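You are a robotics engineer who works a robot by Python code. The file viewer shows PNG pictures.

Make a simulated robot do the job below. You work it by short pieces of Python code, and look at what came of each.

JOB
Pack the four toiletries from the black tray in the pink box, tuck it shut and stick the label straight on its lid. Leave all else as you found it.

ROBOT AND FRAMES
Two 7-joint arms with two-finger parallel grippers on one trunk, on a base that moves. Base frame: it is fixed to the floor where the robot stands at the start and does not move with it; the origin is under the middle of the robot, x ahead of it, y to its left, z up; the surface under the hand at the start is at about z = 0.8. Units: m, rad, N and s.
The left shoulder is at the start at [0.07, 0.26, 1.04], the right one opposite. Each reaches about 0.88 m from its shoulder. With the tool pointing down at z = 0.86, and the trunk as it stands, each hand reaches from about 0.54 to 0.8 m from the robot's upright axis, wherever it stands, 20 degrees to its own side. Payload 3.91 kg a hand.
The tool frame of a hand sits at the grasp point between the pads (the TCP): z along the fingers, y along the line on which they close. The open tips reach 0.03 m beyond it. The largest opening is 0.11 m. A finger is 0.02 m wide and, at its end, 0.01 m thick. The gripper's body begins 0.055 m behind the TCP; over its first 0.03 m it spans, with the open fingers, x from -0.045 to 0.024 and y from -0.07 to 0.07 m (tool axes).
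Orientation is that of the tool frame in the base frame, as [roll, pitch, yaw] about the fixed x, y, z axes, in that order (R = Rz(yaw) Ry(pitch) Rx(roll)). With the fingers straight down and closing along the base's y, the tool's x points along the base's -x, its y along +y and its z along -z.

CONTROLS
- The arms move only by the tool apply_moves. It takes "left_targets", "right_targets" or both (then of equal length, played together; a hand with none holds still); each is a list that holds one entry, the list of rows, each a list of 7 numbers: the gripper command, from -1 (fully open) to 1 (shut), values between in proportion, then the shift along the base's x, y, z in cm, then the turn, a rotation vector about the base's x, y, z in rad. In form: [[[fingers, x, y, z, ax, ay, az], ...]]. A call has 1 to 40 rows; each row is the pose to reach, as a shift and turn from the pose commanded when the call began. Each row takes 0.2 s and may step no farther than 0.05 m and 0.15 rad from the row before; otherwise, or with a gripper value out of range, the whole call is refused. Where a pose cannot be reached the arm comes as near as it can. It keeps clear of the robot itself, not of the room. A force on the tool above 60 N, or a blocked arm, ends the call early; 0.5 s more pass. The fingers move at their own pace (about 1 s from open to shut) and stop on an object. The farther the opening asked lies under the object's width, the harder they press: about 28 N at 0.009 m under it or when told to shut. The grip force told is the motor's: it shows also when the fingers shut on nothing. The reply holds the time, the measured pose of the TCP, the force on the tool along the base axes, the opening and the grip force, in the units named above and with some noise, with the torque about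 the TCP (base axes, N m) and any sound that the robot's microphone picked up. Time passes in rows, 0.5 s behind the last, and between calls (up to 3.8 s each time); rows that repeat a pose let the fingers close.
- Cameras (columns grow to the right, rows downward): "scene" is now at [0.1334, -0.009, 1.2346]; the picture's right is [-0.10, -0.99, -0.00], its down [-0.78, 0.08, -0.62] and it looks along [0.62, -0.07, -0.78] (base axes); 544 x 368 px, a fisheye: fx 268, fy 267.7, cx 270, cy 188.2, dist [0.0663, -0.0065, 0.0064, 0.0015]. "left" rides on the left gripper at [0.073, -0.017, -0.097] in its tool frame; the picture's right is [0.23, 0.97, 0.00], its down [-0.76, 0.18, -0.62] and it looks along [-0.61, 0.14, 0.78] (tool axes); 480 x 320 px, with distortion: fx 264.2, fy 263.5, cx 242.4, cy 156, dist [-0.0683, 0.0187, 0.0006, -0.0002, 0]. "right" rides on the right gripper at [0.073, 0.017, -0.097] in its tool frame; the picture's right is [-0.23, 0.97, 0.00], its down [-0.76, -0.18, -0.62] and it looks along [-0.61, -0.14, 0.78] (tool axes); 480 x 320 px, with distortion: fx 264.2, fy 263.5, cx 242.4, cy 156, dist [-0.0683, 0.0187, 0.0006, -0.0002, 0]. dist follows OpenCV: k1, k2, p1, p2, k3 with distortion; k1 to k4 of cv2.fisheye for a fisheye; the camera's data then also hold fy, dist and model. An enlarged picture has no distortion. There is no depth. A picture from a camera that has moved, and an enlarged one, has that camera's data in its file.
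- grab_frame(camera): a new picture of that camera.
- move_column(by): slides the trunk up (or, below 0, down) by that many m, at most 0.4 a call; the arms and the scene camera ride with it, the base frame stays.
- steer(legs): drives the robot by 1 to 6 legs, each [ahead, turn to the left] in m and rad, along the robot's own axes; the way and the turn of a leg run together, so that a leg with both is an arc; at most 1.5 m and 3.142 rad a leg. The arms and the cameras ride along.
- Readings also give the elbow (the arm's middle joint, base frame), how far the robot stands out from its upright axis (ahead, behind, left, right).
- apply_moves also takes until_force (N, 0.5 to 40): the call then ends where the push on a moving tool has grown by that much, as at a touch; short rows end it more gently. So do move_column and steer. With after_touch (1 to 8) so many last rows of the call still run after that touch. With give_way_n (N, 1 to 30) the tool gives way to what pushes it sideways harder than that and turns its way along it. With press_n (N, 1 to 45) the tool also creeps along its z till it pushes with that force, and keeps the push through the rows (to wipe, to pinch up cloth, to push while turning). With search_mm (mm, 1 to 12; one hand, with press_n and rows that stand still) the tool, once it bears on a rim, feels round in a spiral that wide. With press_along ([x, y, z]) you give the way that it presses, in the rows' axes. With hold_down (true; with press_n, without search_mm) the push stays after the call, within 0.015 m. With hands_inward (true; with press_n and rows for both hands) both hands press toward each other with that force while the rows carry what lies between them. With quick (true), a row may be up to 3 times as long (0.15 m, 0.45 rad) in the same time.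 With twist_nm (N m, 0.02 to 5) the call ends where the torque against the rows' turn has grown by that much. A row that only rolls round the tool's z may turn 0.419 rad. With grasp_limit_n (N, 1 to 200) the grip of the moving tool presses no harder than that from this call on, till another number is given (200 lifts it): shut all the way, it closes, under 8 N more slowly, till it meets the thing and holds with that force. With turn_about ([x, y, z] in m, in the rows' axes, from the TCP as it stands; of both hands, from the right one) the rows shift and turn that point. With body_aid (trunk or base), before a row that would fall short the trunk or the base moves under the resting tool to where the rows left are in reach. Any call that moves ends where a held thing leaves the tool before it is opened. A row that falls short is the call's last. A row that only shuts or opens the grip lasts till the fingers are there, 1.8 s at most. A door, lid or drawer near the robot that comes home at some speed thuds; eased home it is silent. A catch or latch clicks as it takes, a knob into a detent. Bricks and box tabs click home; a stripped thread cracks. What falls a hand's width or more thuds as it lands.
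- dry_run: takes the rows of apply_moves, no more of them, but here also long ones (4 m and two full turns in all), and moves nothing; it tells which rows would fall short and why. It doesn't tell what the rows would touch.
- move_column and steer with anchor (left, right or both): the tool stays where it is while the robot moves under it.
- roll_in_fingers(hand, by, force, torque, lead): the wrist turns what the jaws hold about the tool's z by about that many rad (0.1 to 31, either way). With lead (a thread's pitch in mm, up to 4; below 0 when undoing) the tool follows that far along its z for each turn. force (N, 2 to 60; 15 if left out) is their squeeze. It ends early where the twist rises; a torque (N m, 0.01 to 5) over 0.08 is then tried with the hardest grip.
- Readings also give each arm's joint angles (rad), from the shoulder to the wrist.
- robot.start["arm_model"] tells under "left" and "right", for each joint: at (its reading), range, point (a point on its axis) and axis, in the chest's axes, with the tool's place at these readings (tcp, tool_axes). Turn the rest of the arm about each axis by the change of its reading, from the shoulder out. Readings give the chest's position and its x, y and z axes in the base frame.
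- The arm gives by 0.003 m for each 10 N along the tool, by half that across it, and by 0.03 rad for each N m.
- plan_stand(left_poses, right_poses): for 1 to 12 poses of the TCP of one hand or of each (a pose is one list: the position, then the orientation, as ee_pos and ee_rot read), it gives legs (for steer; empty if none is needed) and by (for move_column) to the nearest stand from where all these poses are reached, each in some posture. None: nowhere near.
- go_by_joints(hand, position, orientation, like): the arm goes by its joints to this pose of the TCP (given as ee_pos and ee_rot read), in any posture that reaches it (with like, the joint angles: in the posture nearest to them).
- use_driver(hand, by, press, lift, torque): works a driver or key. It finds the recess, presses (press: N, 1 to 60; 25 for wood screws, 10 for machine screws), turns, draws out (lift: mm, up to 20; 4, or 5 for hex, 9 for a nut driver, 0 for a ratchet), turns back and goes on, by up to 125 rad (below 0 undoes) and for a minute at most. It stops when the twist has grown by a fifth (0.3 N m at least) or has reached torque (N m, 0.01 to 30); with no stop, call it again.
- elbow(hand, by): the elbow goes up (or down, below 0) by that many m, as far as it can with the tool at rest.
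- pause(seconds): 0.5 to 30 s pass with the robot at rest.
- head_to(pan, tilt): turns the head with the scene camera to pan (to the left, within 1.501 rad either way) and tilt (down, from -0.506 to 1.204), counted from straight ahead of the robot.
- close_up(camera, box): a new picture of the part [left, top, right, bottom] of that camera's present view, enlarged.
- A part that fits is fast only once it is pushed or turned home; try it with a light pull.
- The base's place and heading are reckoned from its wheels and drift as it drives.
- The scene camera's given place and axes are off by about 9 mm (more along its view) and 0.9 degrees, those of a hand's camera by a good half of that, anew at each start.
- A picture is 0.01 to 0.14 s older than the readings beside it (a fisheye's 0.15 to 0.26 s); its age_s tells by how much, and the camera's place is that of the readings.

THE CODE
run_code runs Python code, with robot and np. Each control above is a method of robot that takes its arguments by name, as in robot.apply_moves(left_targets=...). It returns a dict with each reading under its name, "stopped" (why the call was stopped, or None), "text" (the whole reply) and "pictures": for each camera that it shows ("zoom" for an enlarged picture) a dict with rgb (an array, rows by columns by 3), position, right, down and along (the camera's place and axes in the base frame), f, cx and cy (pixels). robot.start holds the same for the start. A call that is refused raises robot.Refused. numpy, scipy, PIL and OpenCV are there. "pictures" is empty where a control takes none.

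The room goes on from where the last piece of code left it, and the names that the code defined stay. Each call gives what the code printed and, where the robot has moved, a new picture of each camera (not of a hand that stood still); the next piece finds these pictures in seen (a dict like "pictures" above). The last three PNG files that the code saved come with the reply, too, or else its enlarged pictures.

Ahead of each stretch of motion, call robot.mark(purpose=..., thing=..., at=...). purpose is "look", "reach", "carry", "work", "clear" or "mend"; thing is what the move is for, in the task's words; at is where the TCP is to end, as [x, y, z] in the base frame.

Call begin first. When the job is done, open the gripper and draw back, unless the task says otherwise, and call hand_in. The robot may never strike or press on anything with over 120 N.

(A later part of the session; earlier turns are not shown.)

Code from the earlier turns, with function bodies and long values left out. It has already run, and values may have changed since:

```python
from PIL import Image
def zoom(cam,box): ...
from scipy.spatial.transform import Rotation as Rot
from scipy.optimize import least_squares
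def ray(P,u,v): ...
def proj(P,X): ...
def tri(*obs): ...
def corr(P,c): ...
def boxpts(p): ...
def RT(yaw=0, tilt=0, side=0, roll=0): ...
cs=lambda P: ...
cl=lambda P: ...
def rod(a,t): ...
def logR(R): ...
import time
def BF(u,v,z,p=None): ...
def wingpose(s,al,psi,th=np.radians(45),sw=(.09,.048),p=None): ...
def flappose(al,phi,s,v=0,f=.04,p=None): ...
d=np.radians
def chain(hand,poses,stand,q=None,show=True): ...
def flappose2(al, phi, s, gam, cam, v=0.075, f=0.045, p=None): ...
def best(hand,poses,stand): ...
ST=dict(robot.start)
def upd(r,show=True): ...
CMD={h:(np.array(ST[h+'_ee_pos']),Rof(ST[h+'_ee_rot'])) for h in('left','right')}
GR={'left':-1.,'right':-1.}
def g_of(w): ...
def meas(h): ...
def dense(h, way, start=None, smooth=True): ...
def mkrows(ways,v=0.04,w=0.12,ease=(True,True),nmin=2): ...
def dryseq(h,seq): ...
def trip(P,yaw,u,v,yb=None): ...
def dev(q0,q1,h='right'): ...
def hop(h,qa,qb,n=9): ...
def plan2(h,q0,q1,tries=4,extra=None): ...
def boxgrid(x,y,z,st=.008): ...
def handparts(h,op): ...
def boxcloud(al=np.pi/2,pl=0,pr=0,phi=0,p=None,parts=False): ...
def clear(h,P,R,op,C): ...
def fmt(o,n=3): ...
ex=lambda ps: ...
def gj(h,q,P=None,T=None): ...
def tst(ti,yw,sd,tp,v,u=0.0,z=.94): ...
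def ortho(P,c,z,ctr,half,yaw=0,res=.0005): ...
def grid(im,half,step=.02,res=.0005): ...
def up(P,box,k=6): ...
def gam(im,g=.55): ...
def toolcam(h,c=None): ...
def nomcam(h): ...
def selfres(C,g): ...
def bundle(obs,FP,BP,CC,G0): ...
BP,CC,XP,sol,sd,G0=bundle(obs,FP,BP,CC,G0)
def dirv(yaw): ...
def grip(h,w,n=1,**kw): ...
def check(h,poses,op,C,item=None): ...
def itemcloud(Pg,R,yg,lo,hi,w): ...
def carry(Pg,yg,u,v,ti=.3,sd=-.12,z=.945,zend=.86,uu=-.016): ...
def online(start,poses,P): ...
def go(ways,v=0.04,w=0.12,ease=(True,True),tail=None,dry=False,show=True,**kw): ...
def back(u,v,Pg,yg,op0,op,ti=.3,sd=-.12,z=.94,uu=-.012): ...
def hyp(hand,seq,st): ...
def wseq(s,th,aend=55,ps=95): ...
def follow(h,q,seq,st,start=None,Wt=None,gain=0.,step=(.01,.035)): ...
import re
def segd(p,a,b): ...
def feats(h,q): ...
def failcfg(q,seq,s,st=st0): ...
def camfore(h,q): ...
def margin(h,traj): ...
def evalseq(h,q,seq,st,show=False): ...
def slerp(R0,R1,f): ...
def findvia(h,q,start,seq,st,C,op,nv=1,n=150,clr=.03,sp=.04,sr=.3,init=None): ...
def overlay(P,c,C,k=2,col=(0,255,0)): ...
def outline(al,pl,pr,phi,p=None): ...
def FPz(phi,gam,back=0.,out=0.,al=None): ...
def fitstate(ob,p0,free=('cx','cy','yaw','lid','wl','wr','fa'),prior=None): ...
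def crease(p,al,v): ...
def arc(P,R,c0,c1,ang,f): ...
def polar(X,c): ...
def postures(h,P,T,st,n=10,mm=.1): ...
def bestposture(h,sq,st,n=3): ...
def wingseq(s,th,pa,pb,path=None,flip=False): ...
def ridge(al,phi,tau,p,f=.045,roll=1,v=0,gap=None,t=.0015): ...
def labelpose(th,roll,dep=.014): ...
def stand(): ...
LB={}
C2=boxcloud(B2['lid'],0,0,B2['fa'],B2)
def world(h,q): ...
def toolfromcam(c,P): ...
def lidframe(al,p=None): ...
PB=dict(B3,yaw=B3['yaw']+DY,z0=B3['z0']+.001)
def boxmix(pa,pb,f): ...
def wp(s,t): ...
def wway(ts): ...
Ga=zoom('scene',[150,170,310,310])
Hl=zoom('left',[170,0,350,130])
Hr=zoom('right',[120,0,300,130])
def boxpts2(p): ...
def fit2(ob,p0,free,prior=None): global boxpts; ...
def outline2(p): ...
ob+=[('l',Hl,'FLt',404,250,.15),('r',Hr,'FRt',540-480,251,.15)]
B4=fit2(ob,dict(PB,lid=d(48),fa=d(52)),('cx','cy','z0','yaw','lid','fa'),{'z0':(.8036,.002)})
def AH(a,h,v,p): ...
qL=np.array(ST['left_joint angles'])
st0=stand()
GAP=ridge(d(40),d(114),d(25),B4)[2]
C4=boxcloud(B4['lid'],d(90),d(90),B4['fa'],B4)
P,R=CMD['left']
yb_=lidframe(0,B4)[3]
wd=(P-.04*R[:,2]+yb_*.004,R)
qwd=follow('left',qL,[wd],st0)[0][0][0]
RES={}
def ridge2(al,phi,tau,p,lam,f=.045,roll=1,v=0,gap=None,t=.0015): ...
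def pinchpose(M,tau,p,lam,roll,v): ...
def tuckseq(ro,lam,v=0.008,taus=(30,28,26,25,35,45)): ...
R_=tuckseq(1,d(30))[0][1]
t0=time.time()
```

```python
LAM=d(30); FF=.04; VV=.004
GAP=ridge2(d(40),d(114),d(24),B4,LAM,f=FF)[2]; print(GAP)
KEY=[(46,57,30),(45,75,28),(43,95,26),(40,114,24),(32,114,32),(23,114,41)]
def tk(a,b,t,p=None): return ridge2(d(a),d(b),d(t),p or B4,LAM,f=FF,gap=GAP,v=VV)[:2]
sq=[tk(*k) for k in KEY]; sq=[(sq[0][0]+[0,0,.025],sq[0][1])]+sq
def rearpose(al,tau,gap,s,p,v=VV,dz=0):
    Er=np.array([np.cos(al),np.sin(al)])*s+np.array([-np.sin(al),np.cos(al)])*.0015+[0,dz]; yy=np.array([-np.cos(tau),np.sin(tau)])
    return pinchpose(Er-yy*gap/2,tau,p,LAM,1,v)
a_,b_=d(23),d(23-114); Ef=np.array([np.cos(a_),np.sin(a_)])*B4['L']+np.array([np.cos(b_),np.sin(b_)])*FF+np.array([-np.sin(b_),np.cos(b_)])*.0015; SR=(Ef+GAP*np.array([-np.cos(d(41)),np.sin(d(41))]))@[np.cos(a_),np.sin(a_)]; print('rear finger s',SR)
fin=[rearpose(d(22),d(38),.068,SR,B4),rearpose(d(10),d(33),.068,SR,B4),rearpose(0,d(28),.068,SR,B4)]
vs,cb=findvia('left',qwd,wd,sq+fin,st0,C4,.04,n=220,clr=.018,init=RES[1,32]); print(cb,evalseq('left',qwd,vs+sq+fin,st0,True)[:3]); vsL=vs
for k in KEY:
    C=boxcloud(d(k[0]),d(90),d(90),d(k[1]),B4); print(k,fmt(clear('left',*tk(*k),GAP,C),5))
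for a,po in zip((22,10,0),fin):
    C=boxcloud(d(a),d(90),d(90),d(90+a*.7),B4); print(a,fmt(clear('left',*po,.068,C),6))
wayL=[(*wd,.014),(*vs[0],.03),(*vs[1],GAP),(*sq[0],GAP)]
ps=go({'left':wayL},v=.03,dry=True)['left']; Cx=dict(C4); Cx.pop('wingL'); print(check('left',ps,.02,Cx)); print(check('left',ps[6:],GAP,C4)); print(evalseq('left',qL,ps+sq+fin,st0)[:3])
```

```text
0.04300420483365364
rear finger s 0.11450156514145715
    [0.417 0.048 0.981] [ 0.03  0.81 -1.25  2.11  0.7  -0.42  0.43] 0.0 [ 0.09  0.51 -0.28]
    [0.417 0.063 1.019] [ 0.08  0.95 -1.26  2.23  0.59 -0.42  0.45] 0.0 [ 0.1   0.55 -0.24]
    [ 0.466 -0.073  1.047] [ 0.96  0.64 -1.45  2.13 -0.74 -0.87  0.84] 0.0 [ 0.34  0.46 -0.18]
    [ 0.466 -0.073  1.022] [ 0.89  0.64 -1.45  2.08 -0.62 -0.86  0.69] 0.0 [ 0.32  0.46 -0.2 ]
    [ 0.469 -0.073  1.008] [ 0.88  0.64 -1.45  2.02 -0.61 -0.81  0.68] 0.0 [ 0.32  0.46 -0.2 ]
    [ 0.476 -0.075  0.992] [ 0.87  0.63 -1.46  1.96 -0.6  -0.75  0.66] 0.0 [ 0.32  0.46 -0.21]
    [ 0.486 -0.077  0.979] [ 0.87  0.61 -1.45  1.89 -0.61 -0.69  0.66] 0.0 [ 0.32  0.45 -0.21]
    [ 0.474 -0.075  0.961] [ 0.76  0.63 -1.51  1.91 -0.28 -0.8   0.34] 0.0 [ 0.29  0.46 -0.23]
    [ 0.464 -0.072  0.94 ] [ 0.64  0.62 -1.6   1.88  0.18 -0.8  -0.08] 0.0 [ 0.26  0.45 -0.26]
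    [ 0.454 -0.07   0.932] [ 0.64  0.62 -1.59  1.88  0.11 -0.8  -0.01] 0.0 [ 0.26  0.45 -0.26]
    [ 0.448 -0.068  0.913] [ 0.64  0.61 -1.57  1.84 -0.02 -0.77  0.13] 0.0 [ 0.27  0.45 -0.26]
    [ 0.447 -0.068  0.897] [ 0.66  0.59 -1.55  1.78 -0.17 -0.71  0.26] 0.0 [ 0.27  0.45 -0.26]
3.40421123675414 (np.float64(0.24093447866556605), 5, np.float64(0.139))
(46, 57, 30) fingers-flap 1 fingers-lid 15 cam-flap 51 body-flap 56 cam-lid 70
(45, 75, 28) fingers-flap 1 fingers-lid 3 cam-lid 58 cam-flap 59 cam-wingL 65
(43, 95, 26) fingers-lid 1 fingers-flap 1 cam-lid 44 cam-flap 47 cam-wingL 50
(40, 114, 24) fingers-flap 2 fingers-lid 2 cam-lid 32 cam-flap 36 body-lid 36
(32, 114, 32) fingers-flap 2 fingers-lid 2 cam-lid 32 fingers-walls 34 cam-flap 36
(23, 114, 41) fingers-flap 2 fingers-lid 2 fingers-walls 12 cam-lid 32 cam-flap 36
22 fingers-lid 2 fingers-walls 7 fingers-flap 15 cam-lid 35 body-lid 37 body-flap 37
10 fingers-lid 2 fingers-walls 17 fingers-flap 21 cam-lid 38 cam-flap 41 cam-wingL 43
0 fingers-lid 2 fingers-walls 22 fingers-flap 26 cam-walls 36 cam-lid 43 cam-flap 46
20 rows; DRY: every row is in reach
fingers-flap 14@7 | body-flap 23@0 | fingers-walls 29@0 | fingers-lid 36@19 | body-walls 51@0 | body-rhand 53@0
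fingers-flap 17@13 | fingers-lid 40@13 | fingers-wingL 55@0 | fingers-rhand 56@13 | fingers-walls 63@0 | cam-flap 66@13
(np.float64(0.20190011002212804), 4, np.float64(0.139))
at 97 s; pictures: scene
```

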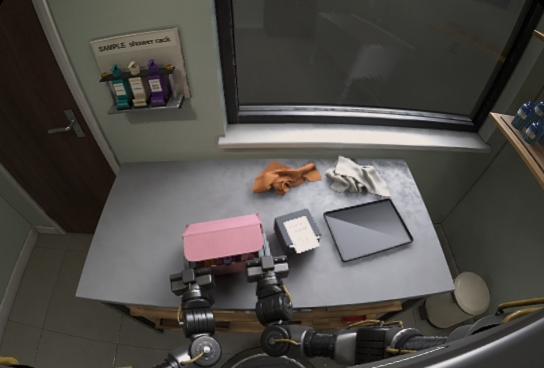

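```python
robot.mark(purpose='clear',thing='left wing of the pink box',at=wd[0].tolist())
grip('left',.015)
robot.mark(purpose='reach',thing='tuck flap and lid of the pink box',at=sq[1][0].tolist())
wayL[0]=(*wd,.016)
r=go({'left':wayL},v=.03)
print(r['right_contact_force'],r['right_torque'],r['right_opening'])
Ga=zoom('scene',[150,170,310,310]); Hl=robot.grab_frame(camera='left')['pictures']['left']
Image.fromarray(overlay(Ga,'s',outline2(B4),2)).save('p.png'); Image.fromarray(overlay(Hl,'l',outline2(B4),2)).save('o.png')
```

```text
left stopped None open 0.0153 grip 0.0 F [-0.3, 0.0, 0.2] tq [0.0, 0.02, 0.0] [0.4933, 0.0154, 0.927]
left stopped:  pos [ 0.4665 -0.0738  1.0478] err mm [ 0.7 -1.2  0.3] rot err [ 0.001 -0.003  0.   ] F [-0.1, 0.3, -0.1] tq [0.02, 0.02, 0.03] open 0.0432 grip 0.1 q [0.941, 0.632, -1.412, 2.129, -0.78, -0.873, 0.845] chest 1.4207
[0.9, -0.9, 0.2] [-0.07, 0.16, 0.0] 0.0022
at 102 s; pictures: scene, right, left, p.png, o.png
```

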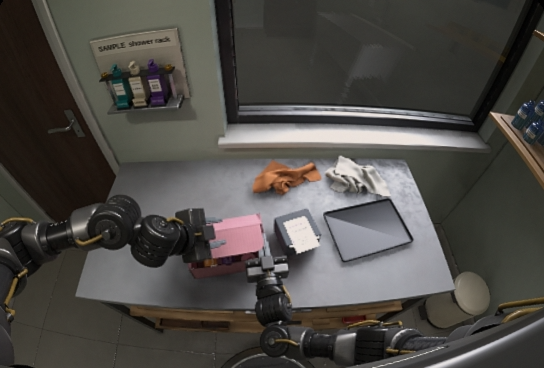

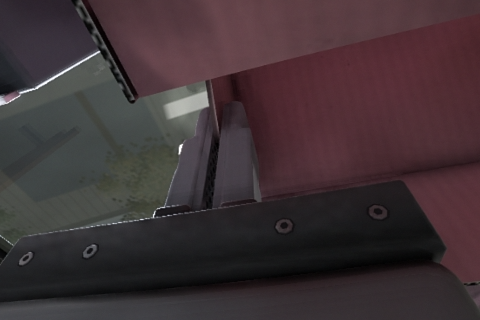

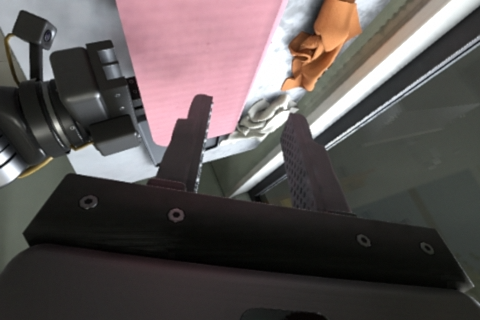

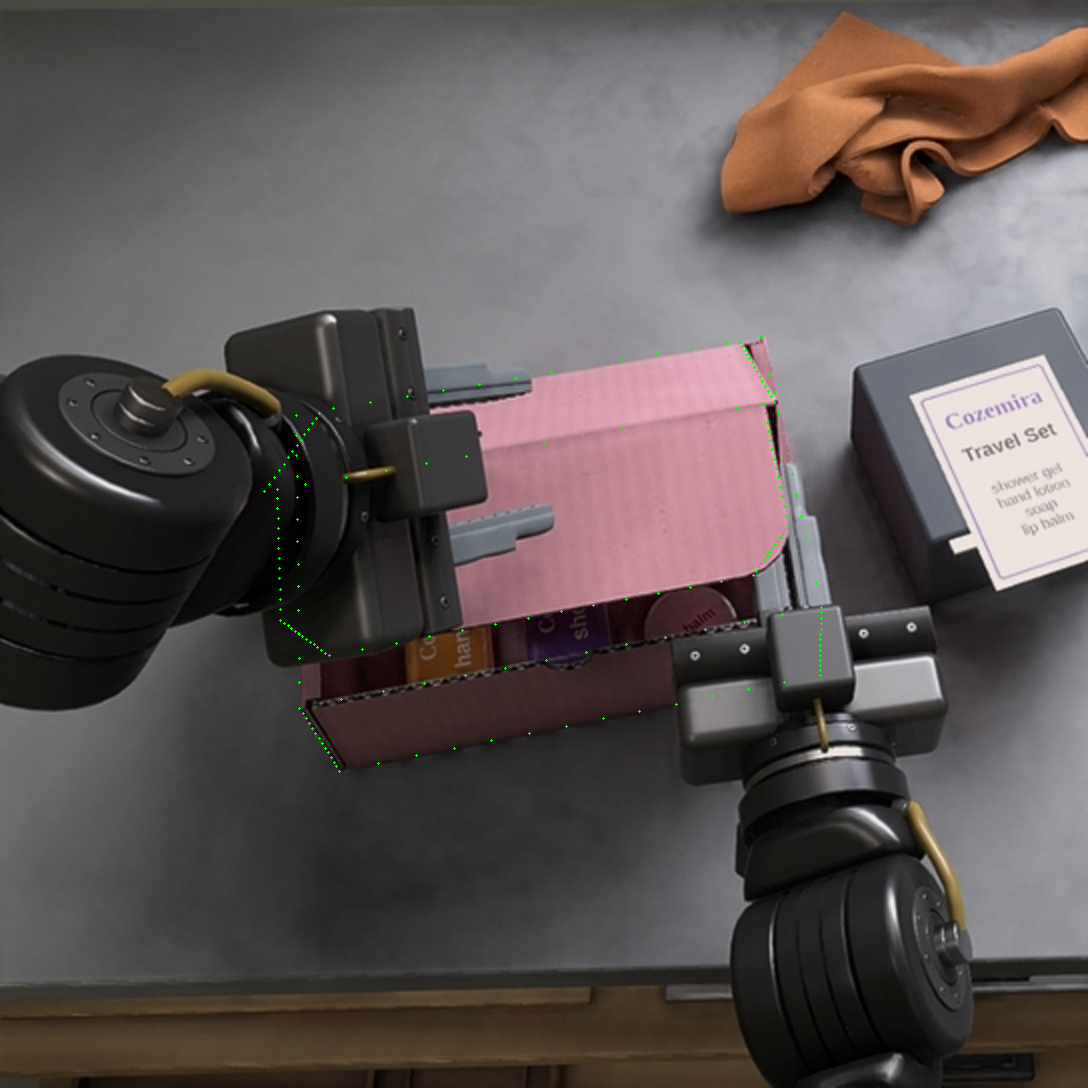

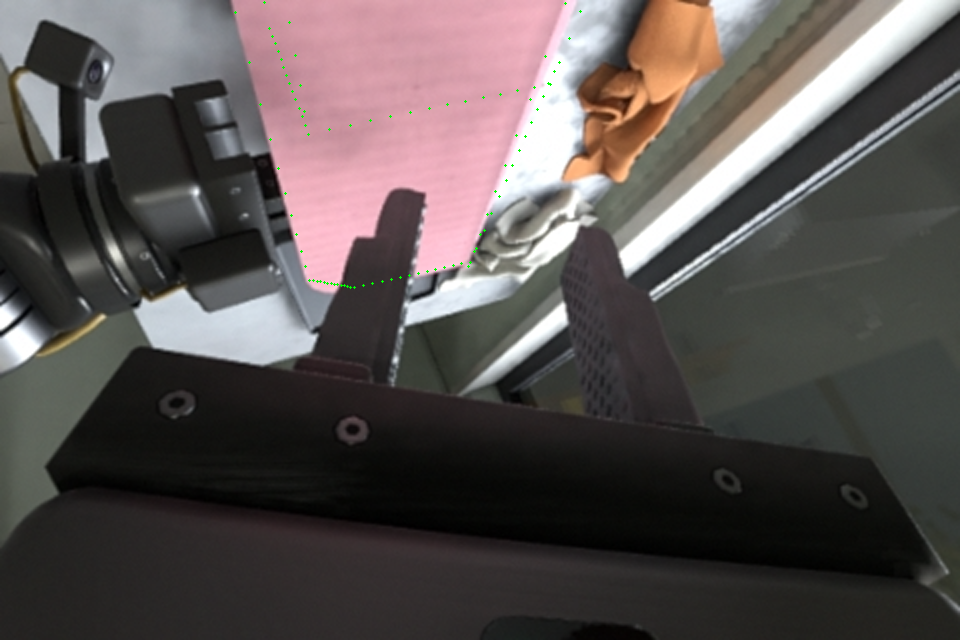

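```python
qL=np.array(ST['left_joint angles']); B4=dict(B4,cx=B4['cx']-.0008,cy=B4['cy']-.0012)
GAP=ridge2(d(40),d(114),d(10),B4,LAM,f=FF)[2]; print(GAP)
KEY=[(46,64,4),(44.5,80,6),(42.5,97,8),(40,114,10),(32,114,18),(23,114,27)]
sq=[tk(*k) for k in KEY]
a_,b_=d(23),d(23-114); Ef=np.array([np.cos(a_),np.sin(a_)])*B4['L']+np.array([np.cos(b_),np.sin(b_)])*FF+np.array([-np.sin(b_),np.cos(b_)])*.0015; SR=(Ef+GAP*np.array([-np.cos(d(27)),np.sin(d(27))]))@[np.cos(a_),np.sin(a_)]; print('rear finger s',SR)
fin=[rearpose(d(22),d(27),.07,SR,B4),rearpose(d(10),d(25),.07,SR,B4),rearpose(0,d(24),.07,SR,B4)]
pre=(sq[0][0]+[0,0,.02],slerp(CMD['left'][1],sq[0][1],.85))
print(evalseq('left',qL,[pre]+sq+fin,st0,True)[:3]); print(dryseq('left',[pre]+sq+fin))
for k in KEY:
    C=boxcloud(d(k[0]),d(90),d(90),d(k[1]),B4); P,R=tk(*k); Er=P+R@np.array([.0085,0,.03])+np.array([*(dirv(B4['yaw'])[:2]*np.cos(d(k[2]))),np.sin(d(k[2]))])*GAP/2
    h,e,n,y=lidframe(d(k[0]),B4); print(k,'rear tip s %.3f above %.4f'%((Er-h)@e,-(Er-h)@n-.0015),fmt(clear('left',P,R,GAP,C),5))
for a,po in zip((22,10,0),fin):
    C=boxcloud(d(a),d(90),d(90),d(90+a*.7),B4); print(a,fmt(clear('left',*po,.07,C),6))
C=boxcloud(d(46),d(90),d(90),d(64),B4); print(fmt(clear('right',*CMD['right'],.003,{'flap':C['flap']}),3))
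```

```text
0.05045650238378472
rear finger s 0.10092055317072211
    [ 0.485 -0.078  1.033] [ 1.06  0.58 -1.38  1.87 -1.01 -0.39  1.09] 0.0 [ 0.36  0.44 -0.16]
    [ 0.485 -0.078  1.013] [ 1.03  0.56 -1.39  1.79 -1.   -0.32  1.06] 0.0 [ 0.36  0.43 -0.17]
    [ 0.486 -0.079  1.   ] [ 1.01  0.56 -1.4   1.78 -0.95 -0.36  1.  ] 0.0 [ 0.36  0.44 -0.18]
    [ 0.49  -0.08   0.987] [ 0.98  0.56 -1.41  1.76 -0.9  -0.39  0.94] 0.0 [ 0.35  0.43 -0.18]
    [ 0.497 -0.081  0.976] [ 0.96  0.56 -1.42  1.73 -0.85 -0.41  0.88] 0.0 [ 0.35  0.43 -0.19]
    [ 0.485 -0.079  0.961] [ 0.88  0.58 -1.45  1.8  -0.68 -0.58  0.73] 0.0 [ 0.33  0.44 -0.21]
    [ 0.475 -0.076  0.941] [ 0.78  0.6  -1.5   1.83 -0.38 -0.71  0.45] 0.0 [ 0.3   0.45 -0.23]
    [ 0.466 -0.074  0.935] [ 0.75  0.61 -1.51  1.84 -0.35 -0.73  0.42] 0.0 [ 0.3   0.45 -0.24]
    [ 0.461 -0.073  0.917] [ 0.73  0.59 -1.52  1.8  -0.34 -0.69  0.42] 0.0 [ 0.29  0.45 -0.24]
    [ 0.459 -0.072  0.9  ] [ 0.72  0.58 -1.53  1.74 -0.32 -0.66  0.41] 0.0 [ 0.29  0.44 -0.25]
(np.float64(0.4006552651112334), 4, np.float64(0.15))
every row is in reach
(46, 64, 4) rear tip s 0.135 above 0.0019 fingers-flap 1 fingers-lid 3 cam-lid 50 cam-flap 52 cam-wingL 56
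(44.5, 80, 6) rear tip s 0.125 above -0.0017 fingers-lid 1 fingers-flap 2 cam-lid 41 cam-flap 44 cam-wingL 46
(42.5, 97, 8) rear tip s 0.113 above -0.0025 fingers-lid 1 fingers-flap 2 cam-lid 33 cam-flap 37 cam-wingL 37
(40, 114, 10) rear tip s 0.101 above -0.0000 fingers-lid 2 fingers-flap 2 cam-lid 28 body-lid 31 body-flap 31
(32, 114, 18) rear tip s 0.101 above 0.0000 fingers-lid 2 fingers-flap 2 cam-lid 28 body-lid 31 body-flap 31
(23, 114, 27) rear tip s 0.101 above -0.0000 fingers-lid 2 fingers-flap 2 fingers-walls 13 cam-lid 28 body-lid 31
22 fingers-lid 2 fingers-walls 8 fingers-flap 12 cam-lid 29 body-lid 31 body-flap 31
10 fingers-lid 2 fingers-walls 10 fingers-flap 14 cam-lid 34 cam-wingL 38 cam-flap 38
0 fingers-lid 2 fingers-walls 13 fingers-flap 16 cam-walls 34 cam-lid 40 cam-wingL 43
body-flap 9 table 12 fingers-flap 31
at 102 s; pictures: scene
```

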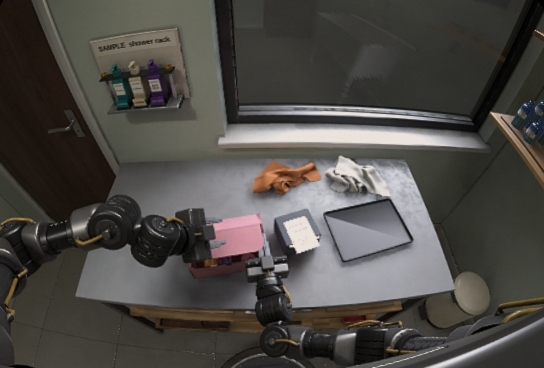

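```python
RR,FF=.042,.04
def ridge3(al,phi,p,r_=None,f=None,t=.0015,v=VV):
    r_=r_ or RR; f=f or FF
    e=np.array([np.cos(al),np.sin(al)]); no=np.array([-np.sin(al),np.cos(al)]); b=al-phi; fd=np.array([np.cos(b),np.sin(b)]); fo=np.array([-np.sin(b),np.cos(b)])
    Ef=e*p['L']+fd*f+fo*t; Er=e*(p['L']-r_)+no*t; w=Er-Ef; tau=np.arctan2(w[1],-w[0])
    return pinchpose((Ef+Er)/2,tau,p,LAM,1,v)+(float(np.linalg.norm(w)),np.degrees(tau))
KEY=[(46,58),(45,72),(44,84),(43,95),(41.5,105),(40,115),(32,115),(23,115)]
sq3=[ridge3(d(a),d(b),B4) for a,b in KEY]; print([(round(s[2],4),round(s[3])) for s in sq3])
SR=B4['L']-RR; fin=[rearpose(d(22),d(29),.07,SR,B4),rearpose(d(10),d(27),.07,SR,B4),rearpose(0,d(25),.07,SR,B4)]
P0,R0,g0,_=sq3[0]; pre=(P0+[0,0,.025],slerp(CMD['left'][1],R0,.8))
seq=[pre]+[s[:2] for s in sq3]+fin
print(evalseq('left',qL,seq,st0)[:3],dryseq('left',seq))
way=[(*pre,g0),(P0+[0,0,.001],R0,g0)]
ps=go({'left':way},v=.02,dry=True)['left']; print(check('left',ps[:-2],g0,C4))
robot.mark(purpose='reach',thing='tuck flap and lid of the pink box',at=P0.tolist())
r=go({'left':way},v=.02); print(r['right_contact_force'],r['right_torque'])
Ga=zoom('scene',[150,170,310,310]); Hl=robot.grab_frame(camera='left')['pictures']['left']; Bx=dict(B4,fa=d(58))
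Image.fromarray(overlay(Ga,'s',outline2(Bx),2)).save('p.png'); Image.fromarray(overlay(Hl,'l',outline2(Bx),2)).save('o.png')
```

```text
[(0.0732, -18), (0.0681, -10), (0.063, -3), (0.0576, 3), (0.0523, 9), (0.0466, 15), (0.0466, 23), (0.0466, 32)]
(np.float64(0.29380290620428307), 5, np.float64(0.146)) every row is in reach
9 rows; DRY: every row is in reach
fingers-flap 9@6 | fingers-lid 17@6 | fingers-rhand 45@0 | cam-lid 54@6 | cam-flap 56@6 | cam-wingL 58@6
left stopped:  pos [ 0.5046 -0.0841  1.005 ] err mm [-0.  -1.   1.5] rot err [0.    0.    0.003] F [-0.5, 0.3, 0.6] tq [0.01, 0.05, 0.03] open 0.073 grip 0.1 q [1.1, 0.428, -1.377, 1.37, -1.19, 0.122, 1.03] chest 1.4206
[-1.0, 0.0, -0.3] [-0.07, 0.25, -0.02]
at 105 s; pictures: scene, left, p.png, o.png
```

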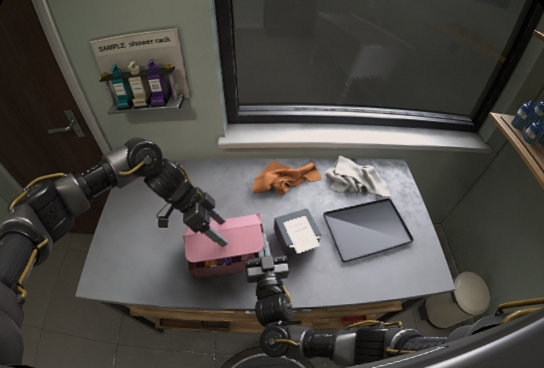

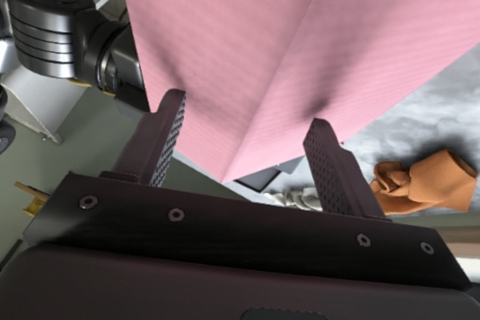

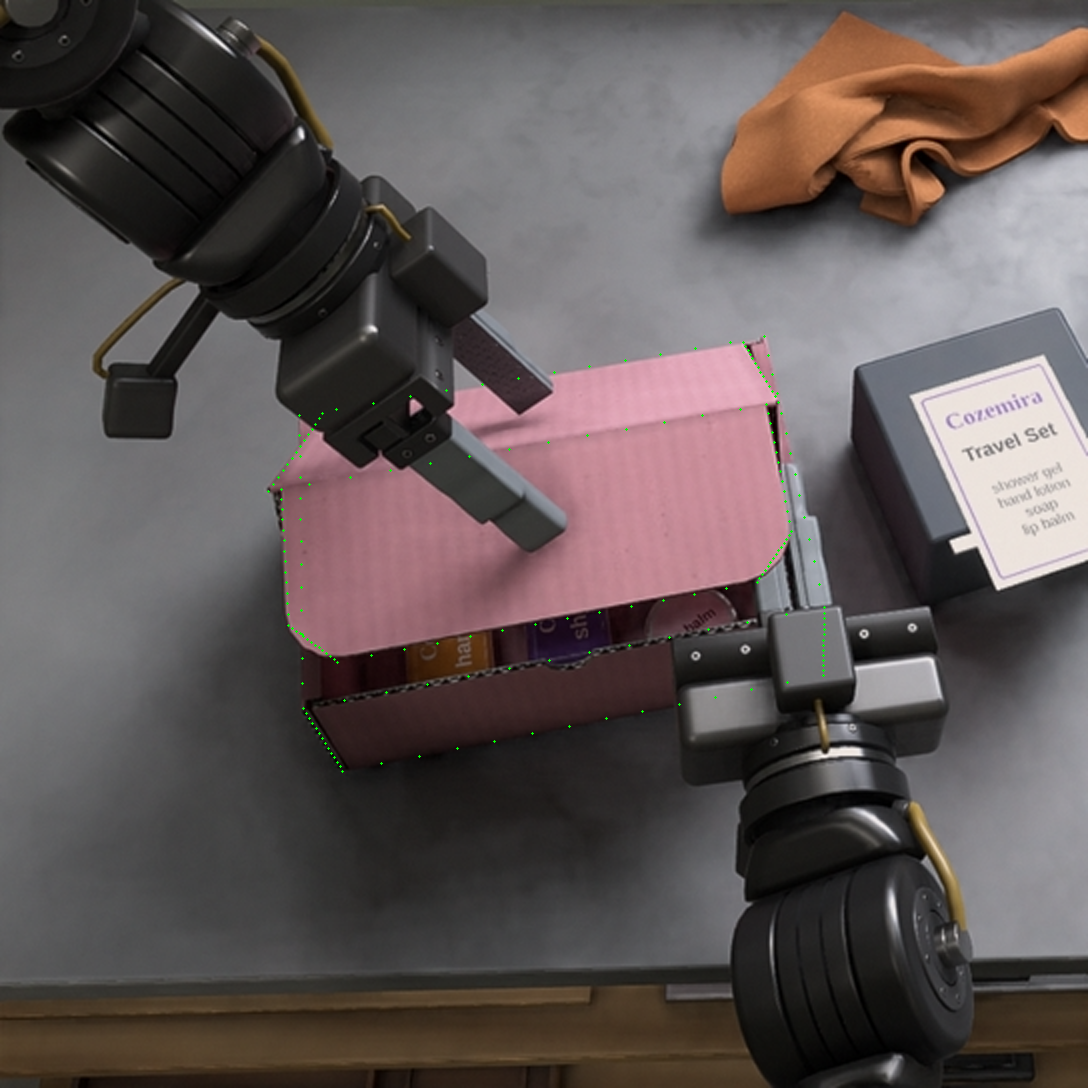

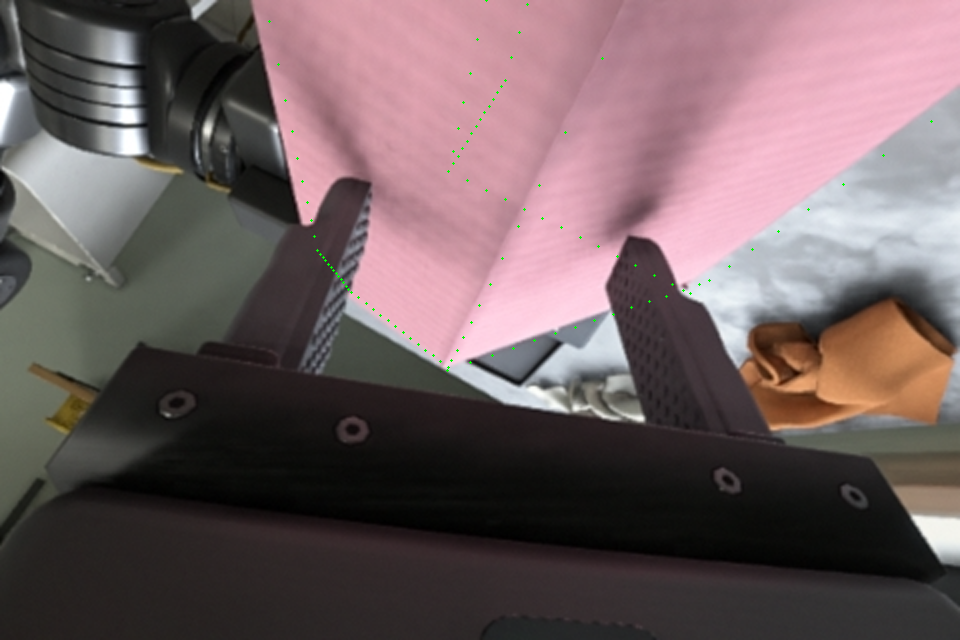

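```python
qR=np.array(ST['right_joint angles']); st0=stand()
ly=np.arctan2(*(LB['lab_fl']-LB['lab_nl']+LB['lab_fr']-LB['lab_nr'])[[1,0]]); LN=(LB['lab_nl']+LB['lab_nr'])/2; LC=np.mean(list(LB.values()),0); print(ly,LN)
def labelpose(th,dep,dz=0,roll=-1):
    R=RT(ly,np.pi/2-th,roll=roll*np.pi/2); tip=LN+dirv(ly)*dep+[0,0,dz]; return tip-.03*R[:,2],R
L0=labelpose(d(4),.016); print('camera side',L0[1][:,0])
preLab=labelpose(d(6),-.03,dz=.006)
C5=boxcloud(d(46),d(90),d(90),d(58),B4); C5['disp']=boxgrid((-.031,.09),(-.058,.058),(-.073,-.001))@rod([0,0,1],ly).T+LC; C5['label']=boxgrid((-.057,.057),(-.038,.038),(0,.0005),.005)@rod([0,0,1],ly).T+LC
C5['table']=boxgrid((.33,.6),(-.45,.25),(.802,.803),.006)@rod([0,0,1],d(-23)).T
P,R=CMD['right']; wdR=(P-.045*R[:,2]-yb_*.004,R); qwd=follow('right',qR,[wdR],st0)[0][0][0]; print(qwd)
init=[(wdR[0]-dirv(B4['yaw'])*.04-yb_*.045+[0,0,.008],slerp(R,preLab[1],.45))]
vsR,cb=findvia('right',qwd,wdR,[preLab,L0],st0,C5,.025,n=150,clr=.014,init=init,sp=.025,sr=.2); print(cb,evalseq('right',qwd,vsR+[preLab,L0],st0,True)[:3])
wayR=[(*wdR,.016),(*vsR[0],.022),(*preLab,.028)]
ps=go({'right':wayR},v=.03,dry=True)['right']; Cx=dict(C5); Cx.pop('wingR'); print(check('right',ps,.022,Cx)); print(check('right',ps[4:],.028,C5)); print(dryseq('right',[w[:2] for w in wayR]+[L0]))
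```

```text
-0.09498591792346554 [ 0.3947 -0.315   0.8766]
camera side [-0.0948 -0.9955 -0.    ]
[ 0.1216  0.0442 -1.4036  1.2003  1.307  -0.0459  0.4606]
    [ 0.367 -0.193  0.931] [ 0.18  0.25 -1.58  1.54  1.31 -0.29 -0.29] 0.0 [ 0.14 -0.33 -0.37]
    [ 0.335 -0.309  0.886] [ 0.26  0.48 -1.75  1.35  1.32 -0.15 -0.82] 0.0 [ 0.15 -0.41 -0.34]
    [ 0.381 -0.314  0.879] [ 0.31  0.4  -1.7   1.18  1.25 -0.13 -0.71] 0.0 [ 0.17 -0.38 -0.34]
1.899823732567759 (np.float64(0.14871785008156002), 5, np.float64(0.168))
18 rows; DRY: every row is in reach
cam-table 9@0 | body-table 19@17 | body-flap 21@0 | fingers-walls 29@0 | fingers-label 30@14 | fingers-flap 38@0
body-table 19@13 | cam-table 26@0 | fingers-label 30@10 | fingers-walls 30@0 | fingers-wingR 37@0 | fingers-flap 41@1
every row is in reach
at 105 s; pictures: scene
```

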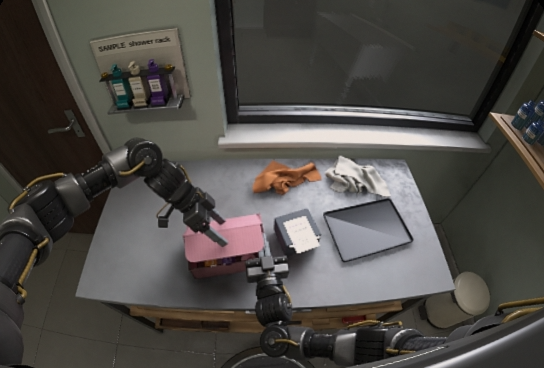

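```python
robot.mark(purpose='clear',thing='right wing of the pink box',at=preLab[0].tolist())
grip('right',.015)
r=go({'right':wayR},v=.03); print(r['left_contact_force'],r['left_torque'])
Ga=zoom('scene',[160,185,300,300]); Hl=robot.grab_frame(camera='left')['pictures']['left']; Hr=robot.grab_frame(camera='right')['pictures']['right']; Bx=dict(B4,fa=d(58))
Image.fromarray(overlay(Ga,'s',outline2(Bx),2)).save('p.png'); Image.fromarray(overlay(Hl,'l',outline2(Bx),2)).save('o.png'); Image.fromarray(overlay(Hr,'r',outline2(Bx)+[[LB[k] for k in('lab_fl','lab_fr','lab_nr','lab_nl','lab_fl')]],2)).save('f.png')
```

```text
right stopped None open 0.0154 grip 0.1 F [0.3, 0.3, 0.7] tq [-0.03, 0.0, -0.01] [0.4461, -0.188, 0.9267]
right stopped:  pos [ 0.3345 -0.3107  0.8868] err mm [-0.6 -1.4  1. ] rot err [ 0.004  0.004 -0.   ] F [-0.4, 0.3, 0.2] tq [-0.04, -0.01, 0.0] open 0.0282 grip 0.0 q [0.175, 0.492, -1.569, 1.389, 1.201, -0.065, -0.873] chest 1.4206
[0.4, -0.6, 1.2] [-0.01, 0.08, -0.05]
at 110 s; pictures: scene, right, p.png, o.png, f.png
```

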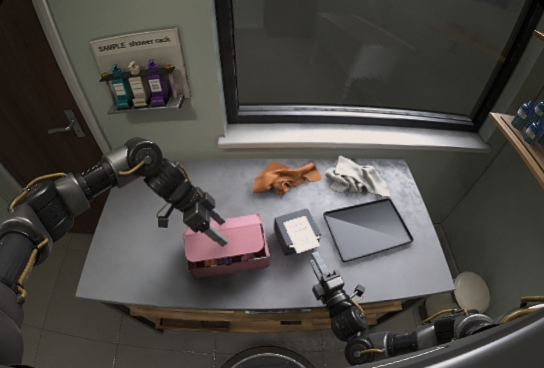

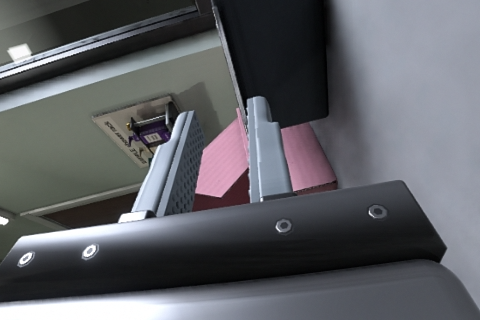

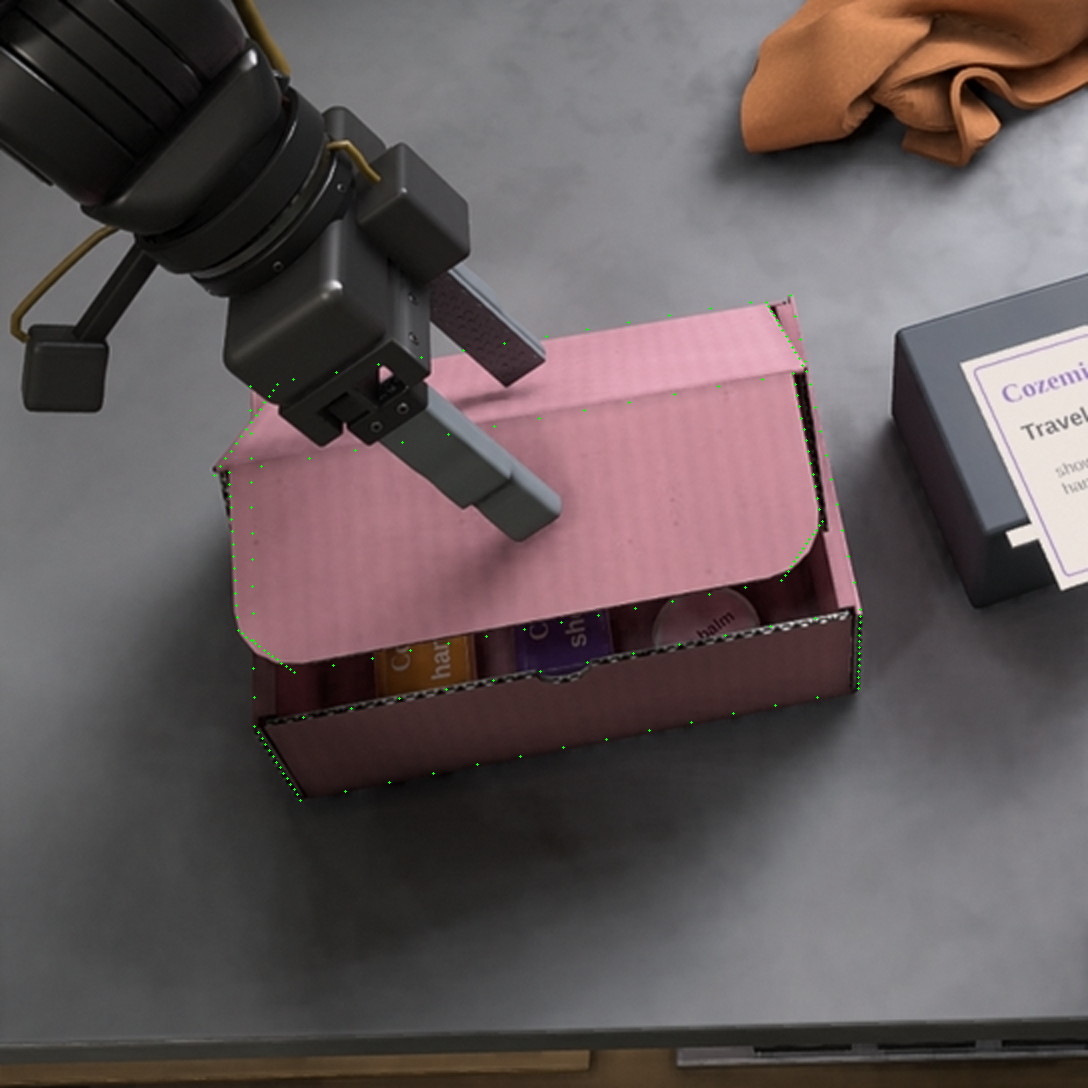

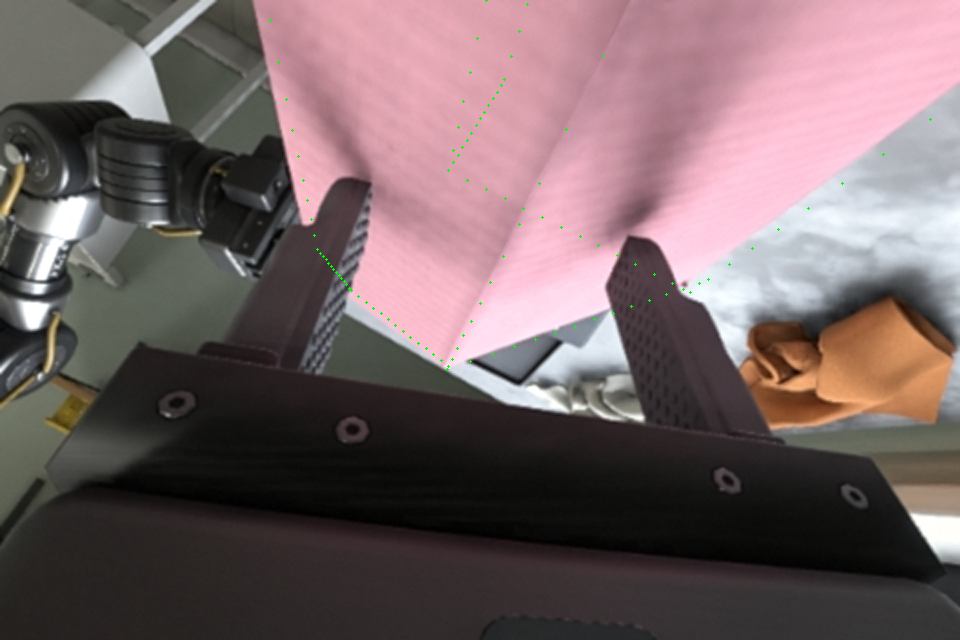

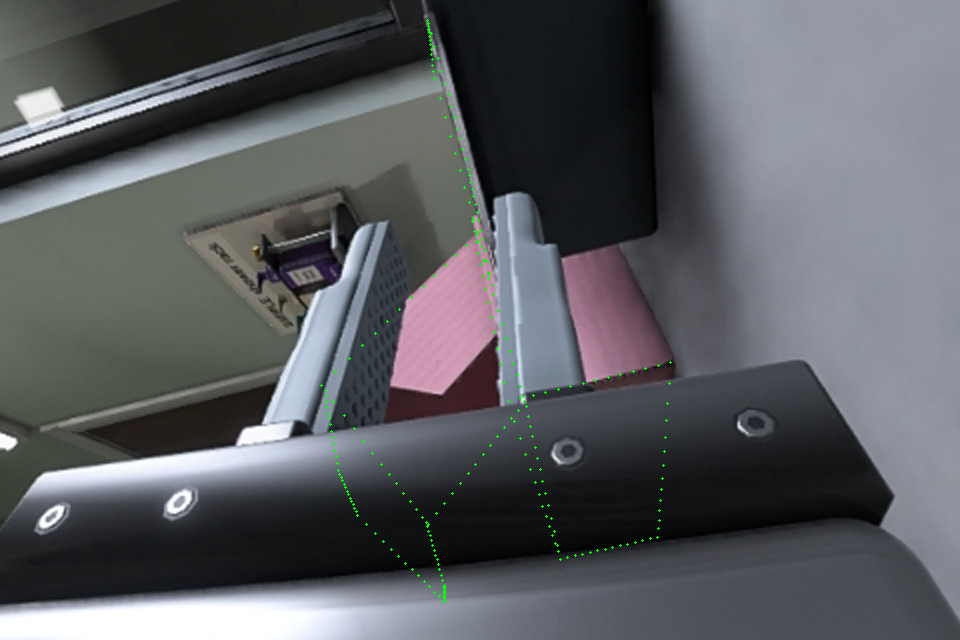

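```python
CMD['left']=(CMD['left'][0]+[0,-.001,.0013],CMD['left'][1])
def direct(h,L,**kw):
    P0,R0=CMD[h]; rows=[[GR[h] if o is None else g_of(o),*map(float,(np.array(P)-P0)*100),*map(float,Rot.from_matrix(R@R0.T).as_rotvec())] for P,R,o in L]
    dr=robot.dry_run(**{h+'_targets':[rows]}); assert 'every row' in dr['text'],dr['text']
    r=robot.apply_moves(**{h+'_targets':[rows]},**kw); upd(r,False); P,R=meas(h)
    if r['stopped'] is None: CMD[h]=(np.array(L[-1][0]),L[-1][1]); GR[h]=rows[-1][0]
    else:
        CMD[h]=online(CMD[h],[(np.array(a),b) for a,b,c in L],P) if "row's line" in r['stopped'] else (P,R)
        m=re.search(r'row (\d+)',r['stopped']); GR[h]=rows[int(m.group(1))-1][0] if m else rows[-1][0]
    print(h,r['stopped'],'pos',P,'err',((P-L[-1][0])*1000).round(1),'F',r[h+'_contact_force'],'tq',r[h+'_torque'],'open',r[h+'_opening'],'grip',r[h+'_gripper_force'])
    extra=[l for l in r['text'].split('\n') if not l.startswith(('left','right','time_s','trunk','robot x','stands','chest','head','stopped'))]
    if extra: print(extra)
    return r
phs=np.linspace(58,115,58); gaps=np.array([ridge3(d(45),d(b),B4)[2] for b in phs])
L=[(*ridge3(d(45),d(58),B4)[:2],None)]
for gp in np.linspace(gaps[0],gaps[-1],8)[1:]:
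    b=np.interp(-gp,-gaps,phs); a=45-6*(b-58)/57; L.append(ridge3(d(a),d(b),B4)[:3])
robot.mark(purpose='work',thing='tuck flap of the pink box',at=sq3[-1][0].tolist())
r=direct('left',L)
def views(Bx):
    global Ga,Hl,Hr
    Ga=zoom('scene',[160,185,300,300]); Hl=robot.grab_frame(camera='left')['pictures']['left']; Hr=robot.grab_frame(camera='right')['pictures']['right']
    Image.fromarray(overlay(Ga,'s',outline2(Bx),2)).save('p.png'); Image.fromarray(overlay(Hl,'l',outline2(Bx),2)).save('o.png')
views(dict(B4,lid=d(39),fa=d(115)))
```

```text
left None pos [ 0.4896 -0.0801  0.9753] err [-1.2 -0.3 -0.2] F [-1.4, 0.7, 2.8] tq [-0.03, 0.14, -0.03] open 0.0464 grip 0.3
at 112 s; pictures: scene, left, p.png, o.png
```

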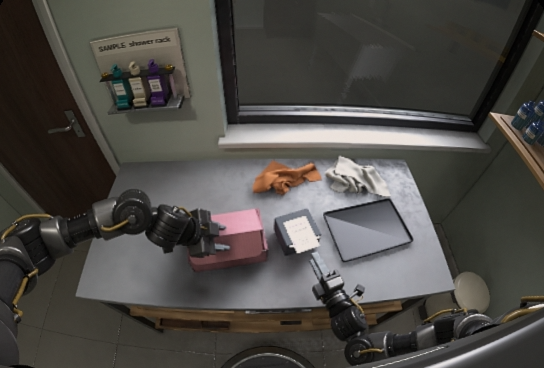

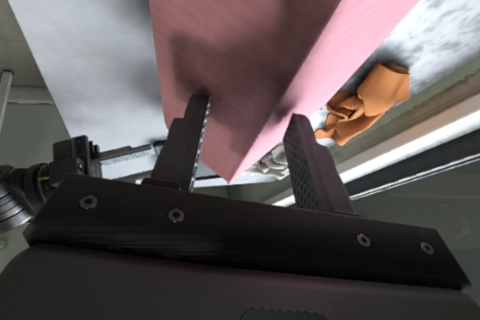

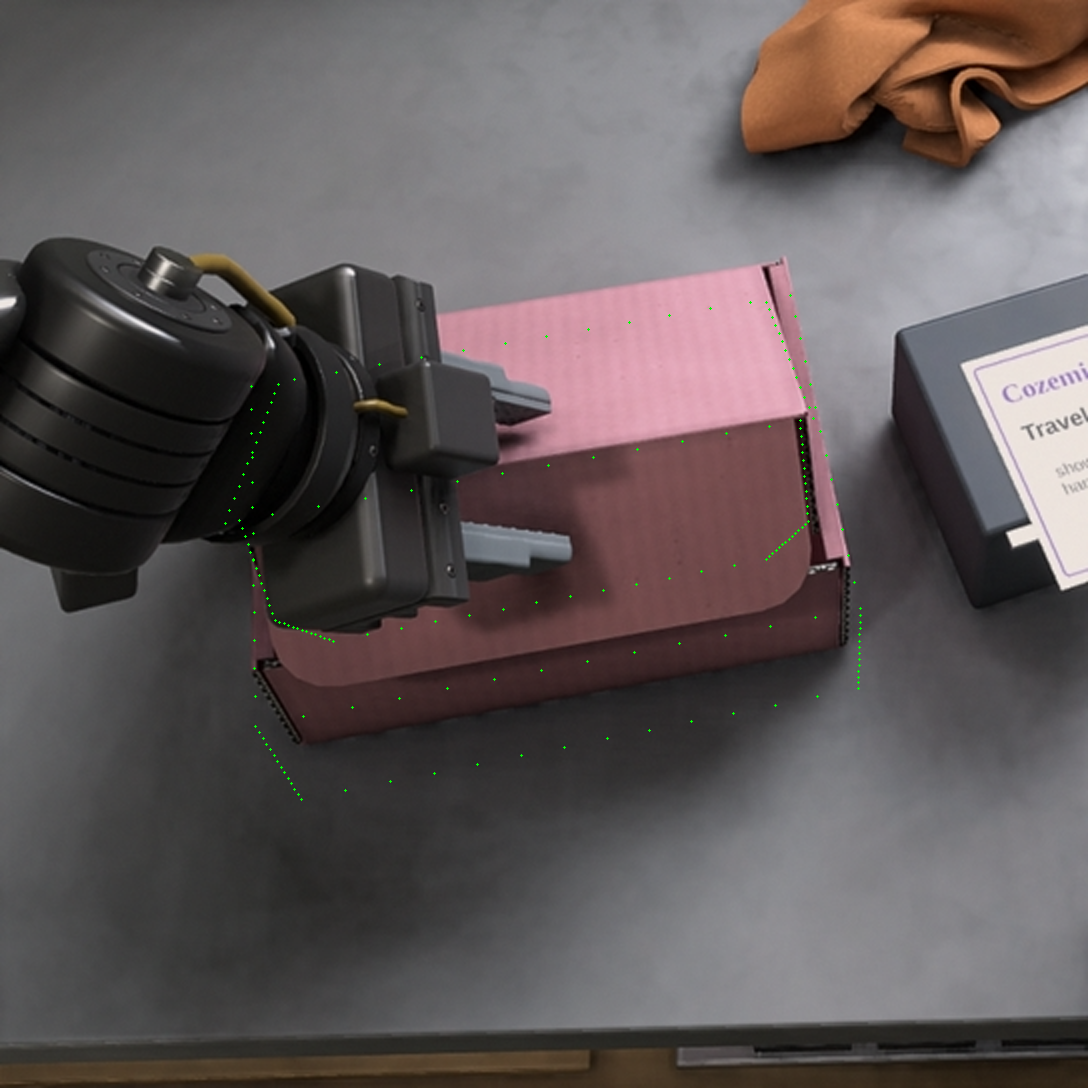

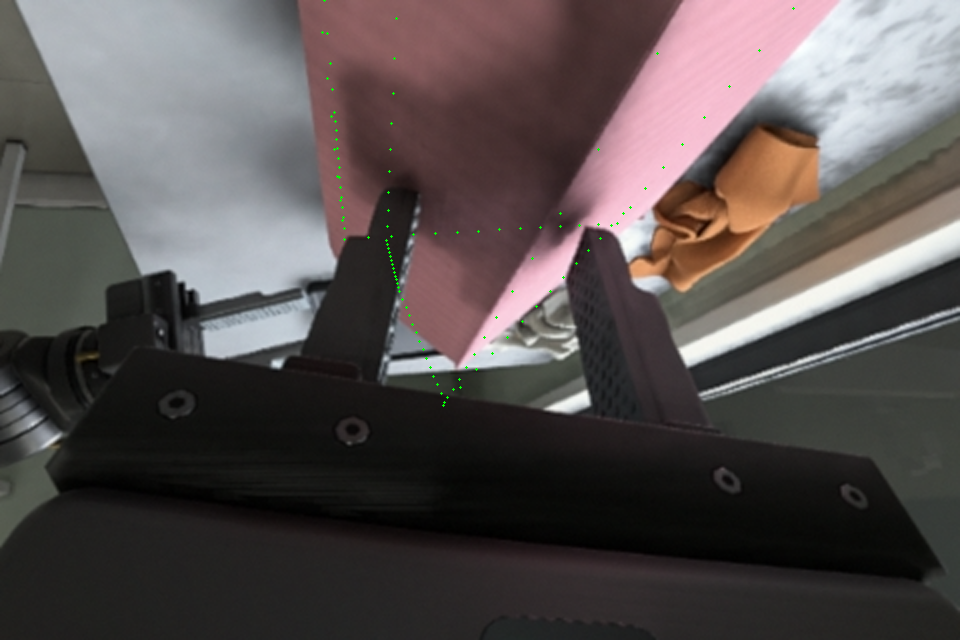

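```python
ob=[('s',Ga,n,u/2,v/2,w) for n,u,v,w in [('BRt',786,257,1),('FRt',849,563,1),('FRb',847,645,1),('FLt',253,666,1),('FLb',298,743,1),('lid1R',806,415,1),('f2L',328,686,.4),('f2R',765,609,.4),('f1R',811,560,.3)]]
ob+=[('l',Hl,'lid1R',459/2,367/2,.4)]
Gr=zoom('right',[170,80,350,230])
B5=fit2(ob,dict(B4,lid=d(30),fa=d(85)),('cx','cy','yaw','lid','fa'))
Image.fromarray(overlay(Ga,'s',outline2(B5),2)).save('p.png'); Image.fromarray(overlay(Hl,'l',outline2(B5),2)).save('o.png'); Image.fromarray(overlay(Gr,'r',outline2(B5),2)).save('f.png')
def toAH(X,p):
    h,e,n,y=lidframe(0,p); v=np.array(X)-h; return np.array([v@e,v[2],v@y])
def tipsAH(p):
    P,R=meas('left'); o=ST['left_opening']; T=[toAH(P+R@np.array([.0085,s*o/2,.03]),p) for s in(1,-1)]; T.sort(key=lambda x:-x[0]); return T
def prof(p):
    a,b=p['lid'],p['lid']-p['fa']; rid=np.array([np.cos(a),np.sin(a)])*p['L']; return rid,rid+np.array([np.cos(b),np.sin(b)])*p['FL']
print('ridge,tip',prof(B5),'fingers',tipsAH(B5))
```

```text
{'cx': 0.546, 'cy': -0.1054, 'yaw': -14.2, 'lid': 31.7, 'fa': 79.6} sd [0.001 0.001 0.006 0.009 0.079] res [-0.2 -0.  -0.4 -0.2 -0.1 -0.3 -0.3 -0.  -0.2 -0.1  0.3  0.3  0.3  0.1  0.8 -0.   0.1 -0.2 -0.2  0.6]
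ridge,tip (array([0.1262, 0.0778]), array([0.1763, 0.0224])) fingers [array([0.1499, 0.0547, 0.0029]), array([0.1054, 0.0677, 0.0035])]
at 112 s; pictures: p.png, o.png, f.png
```

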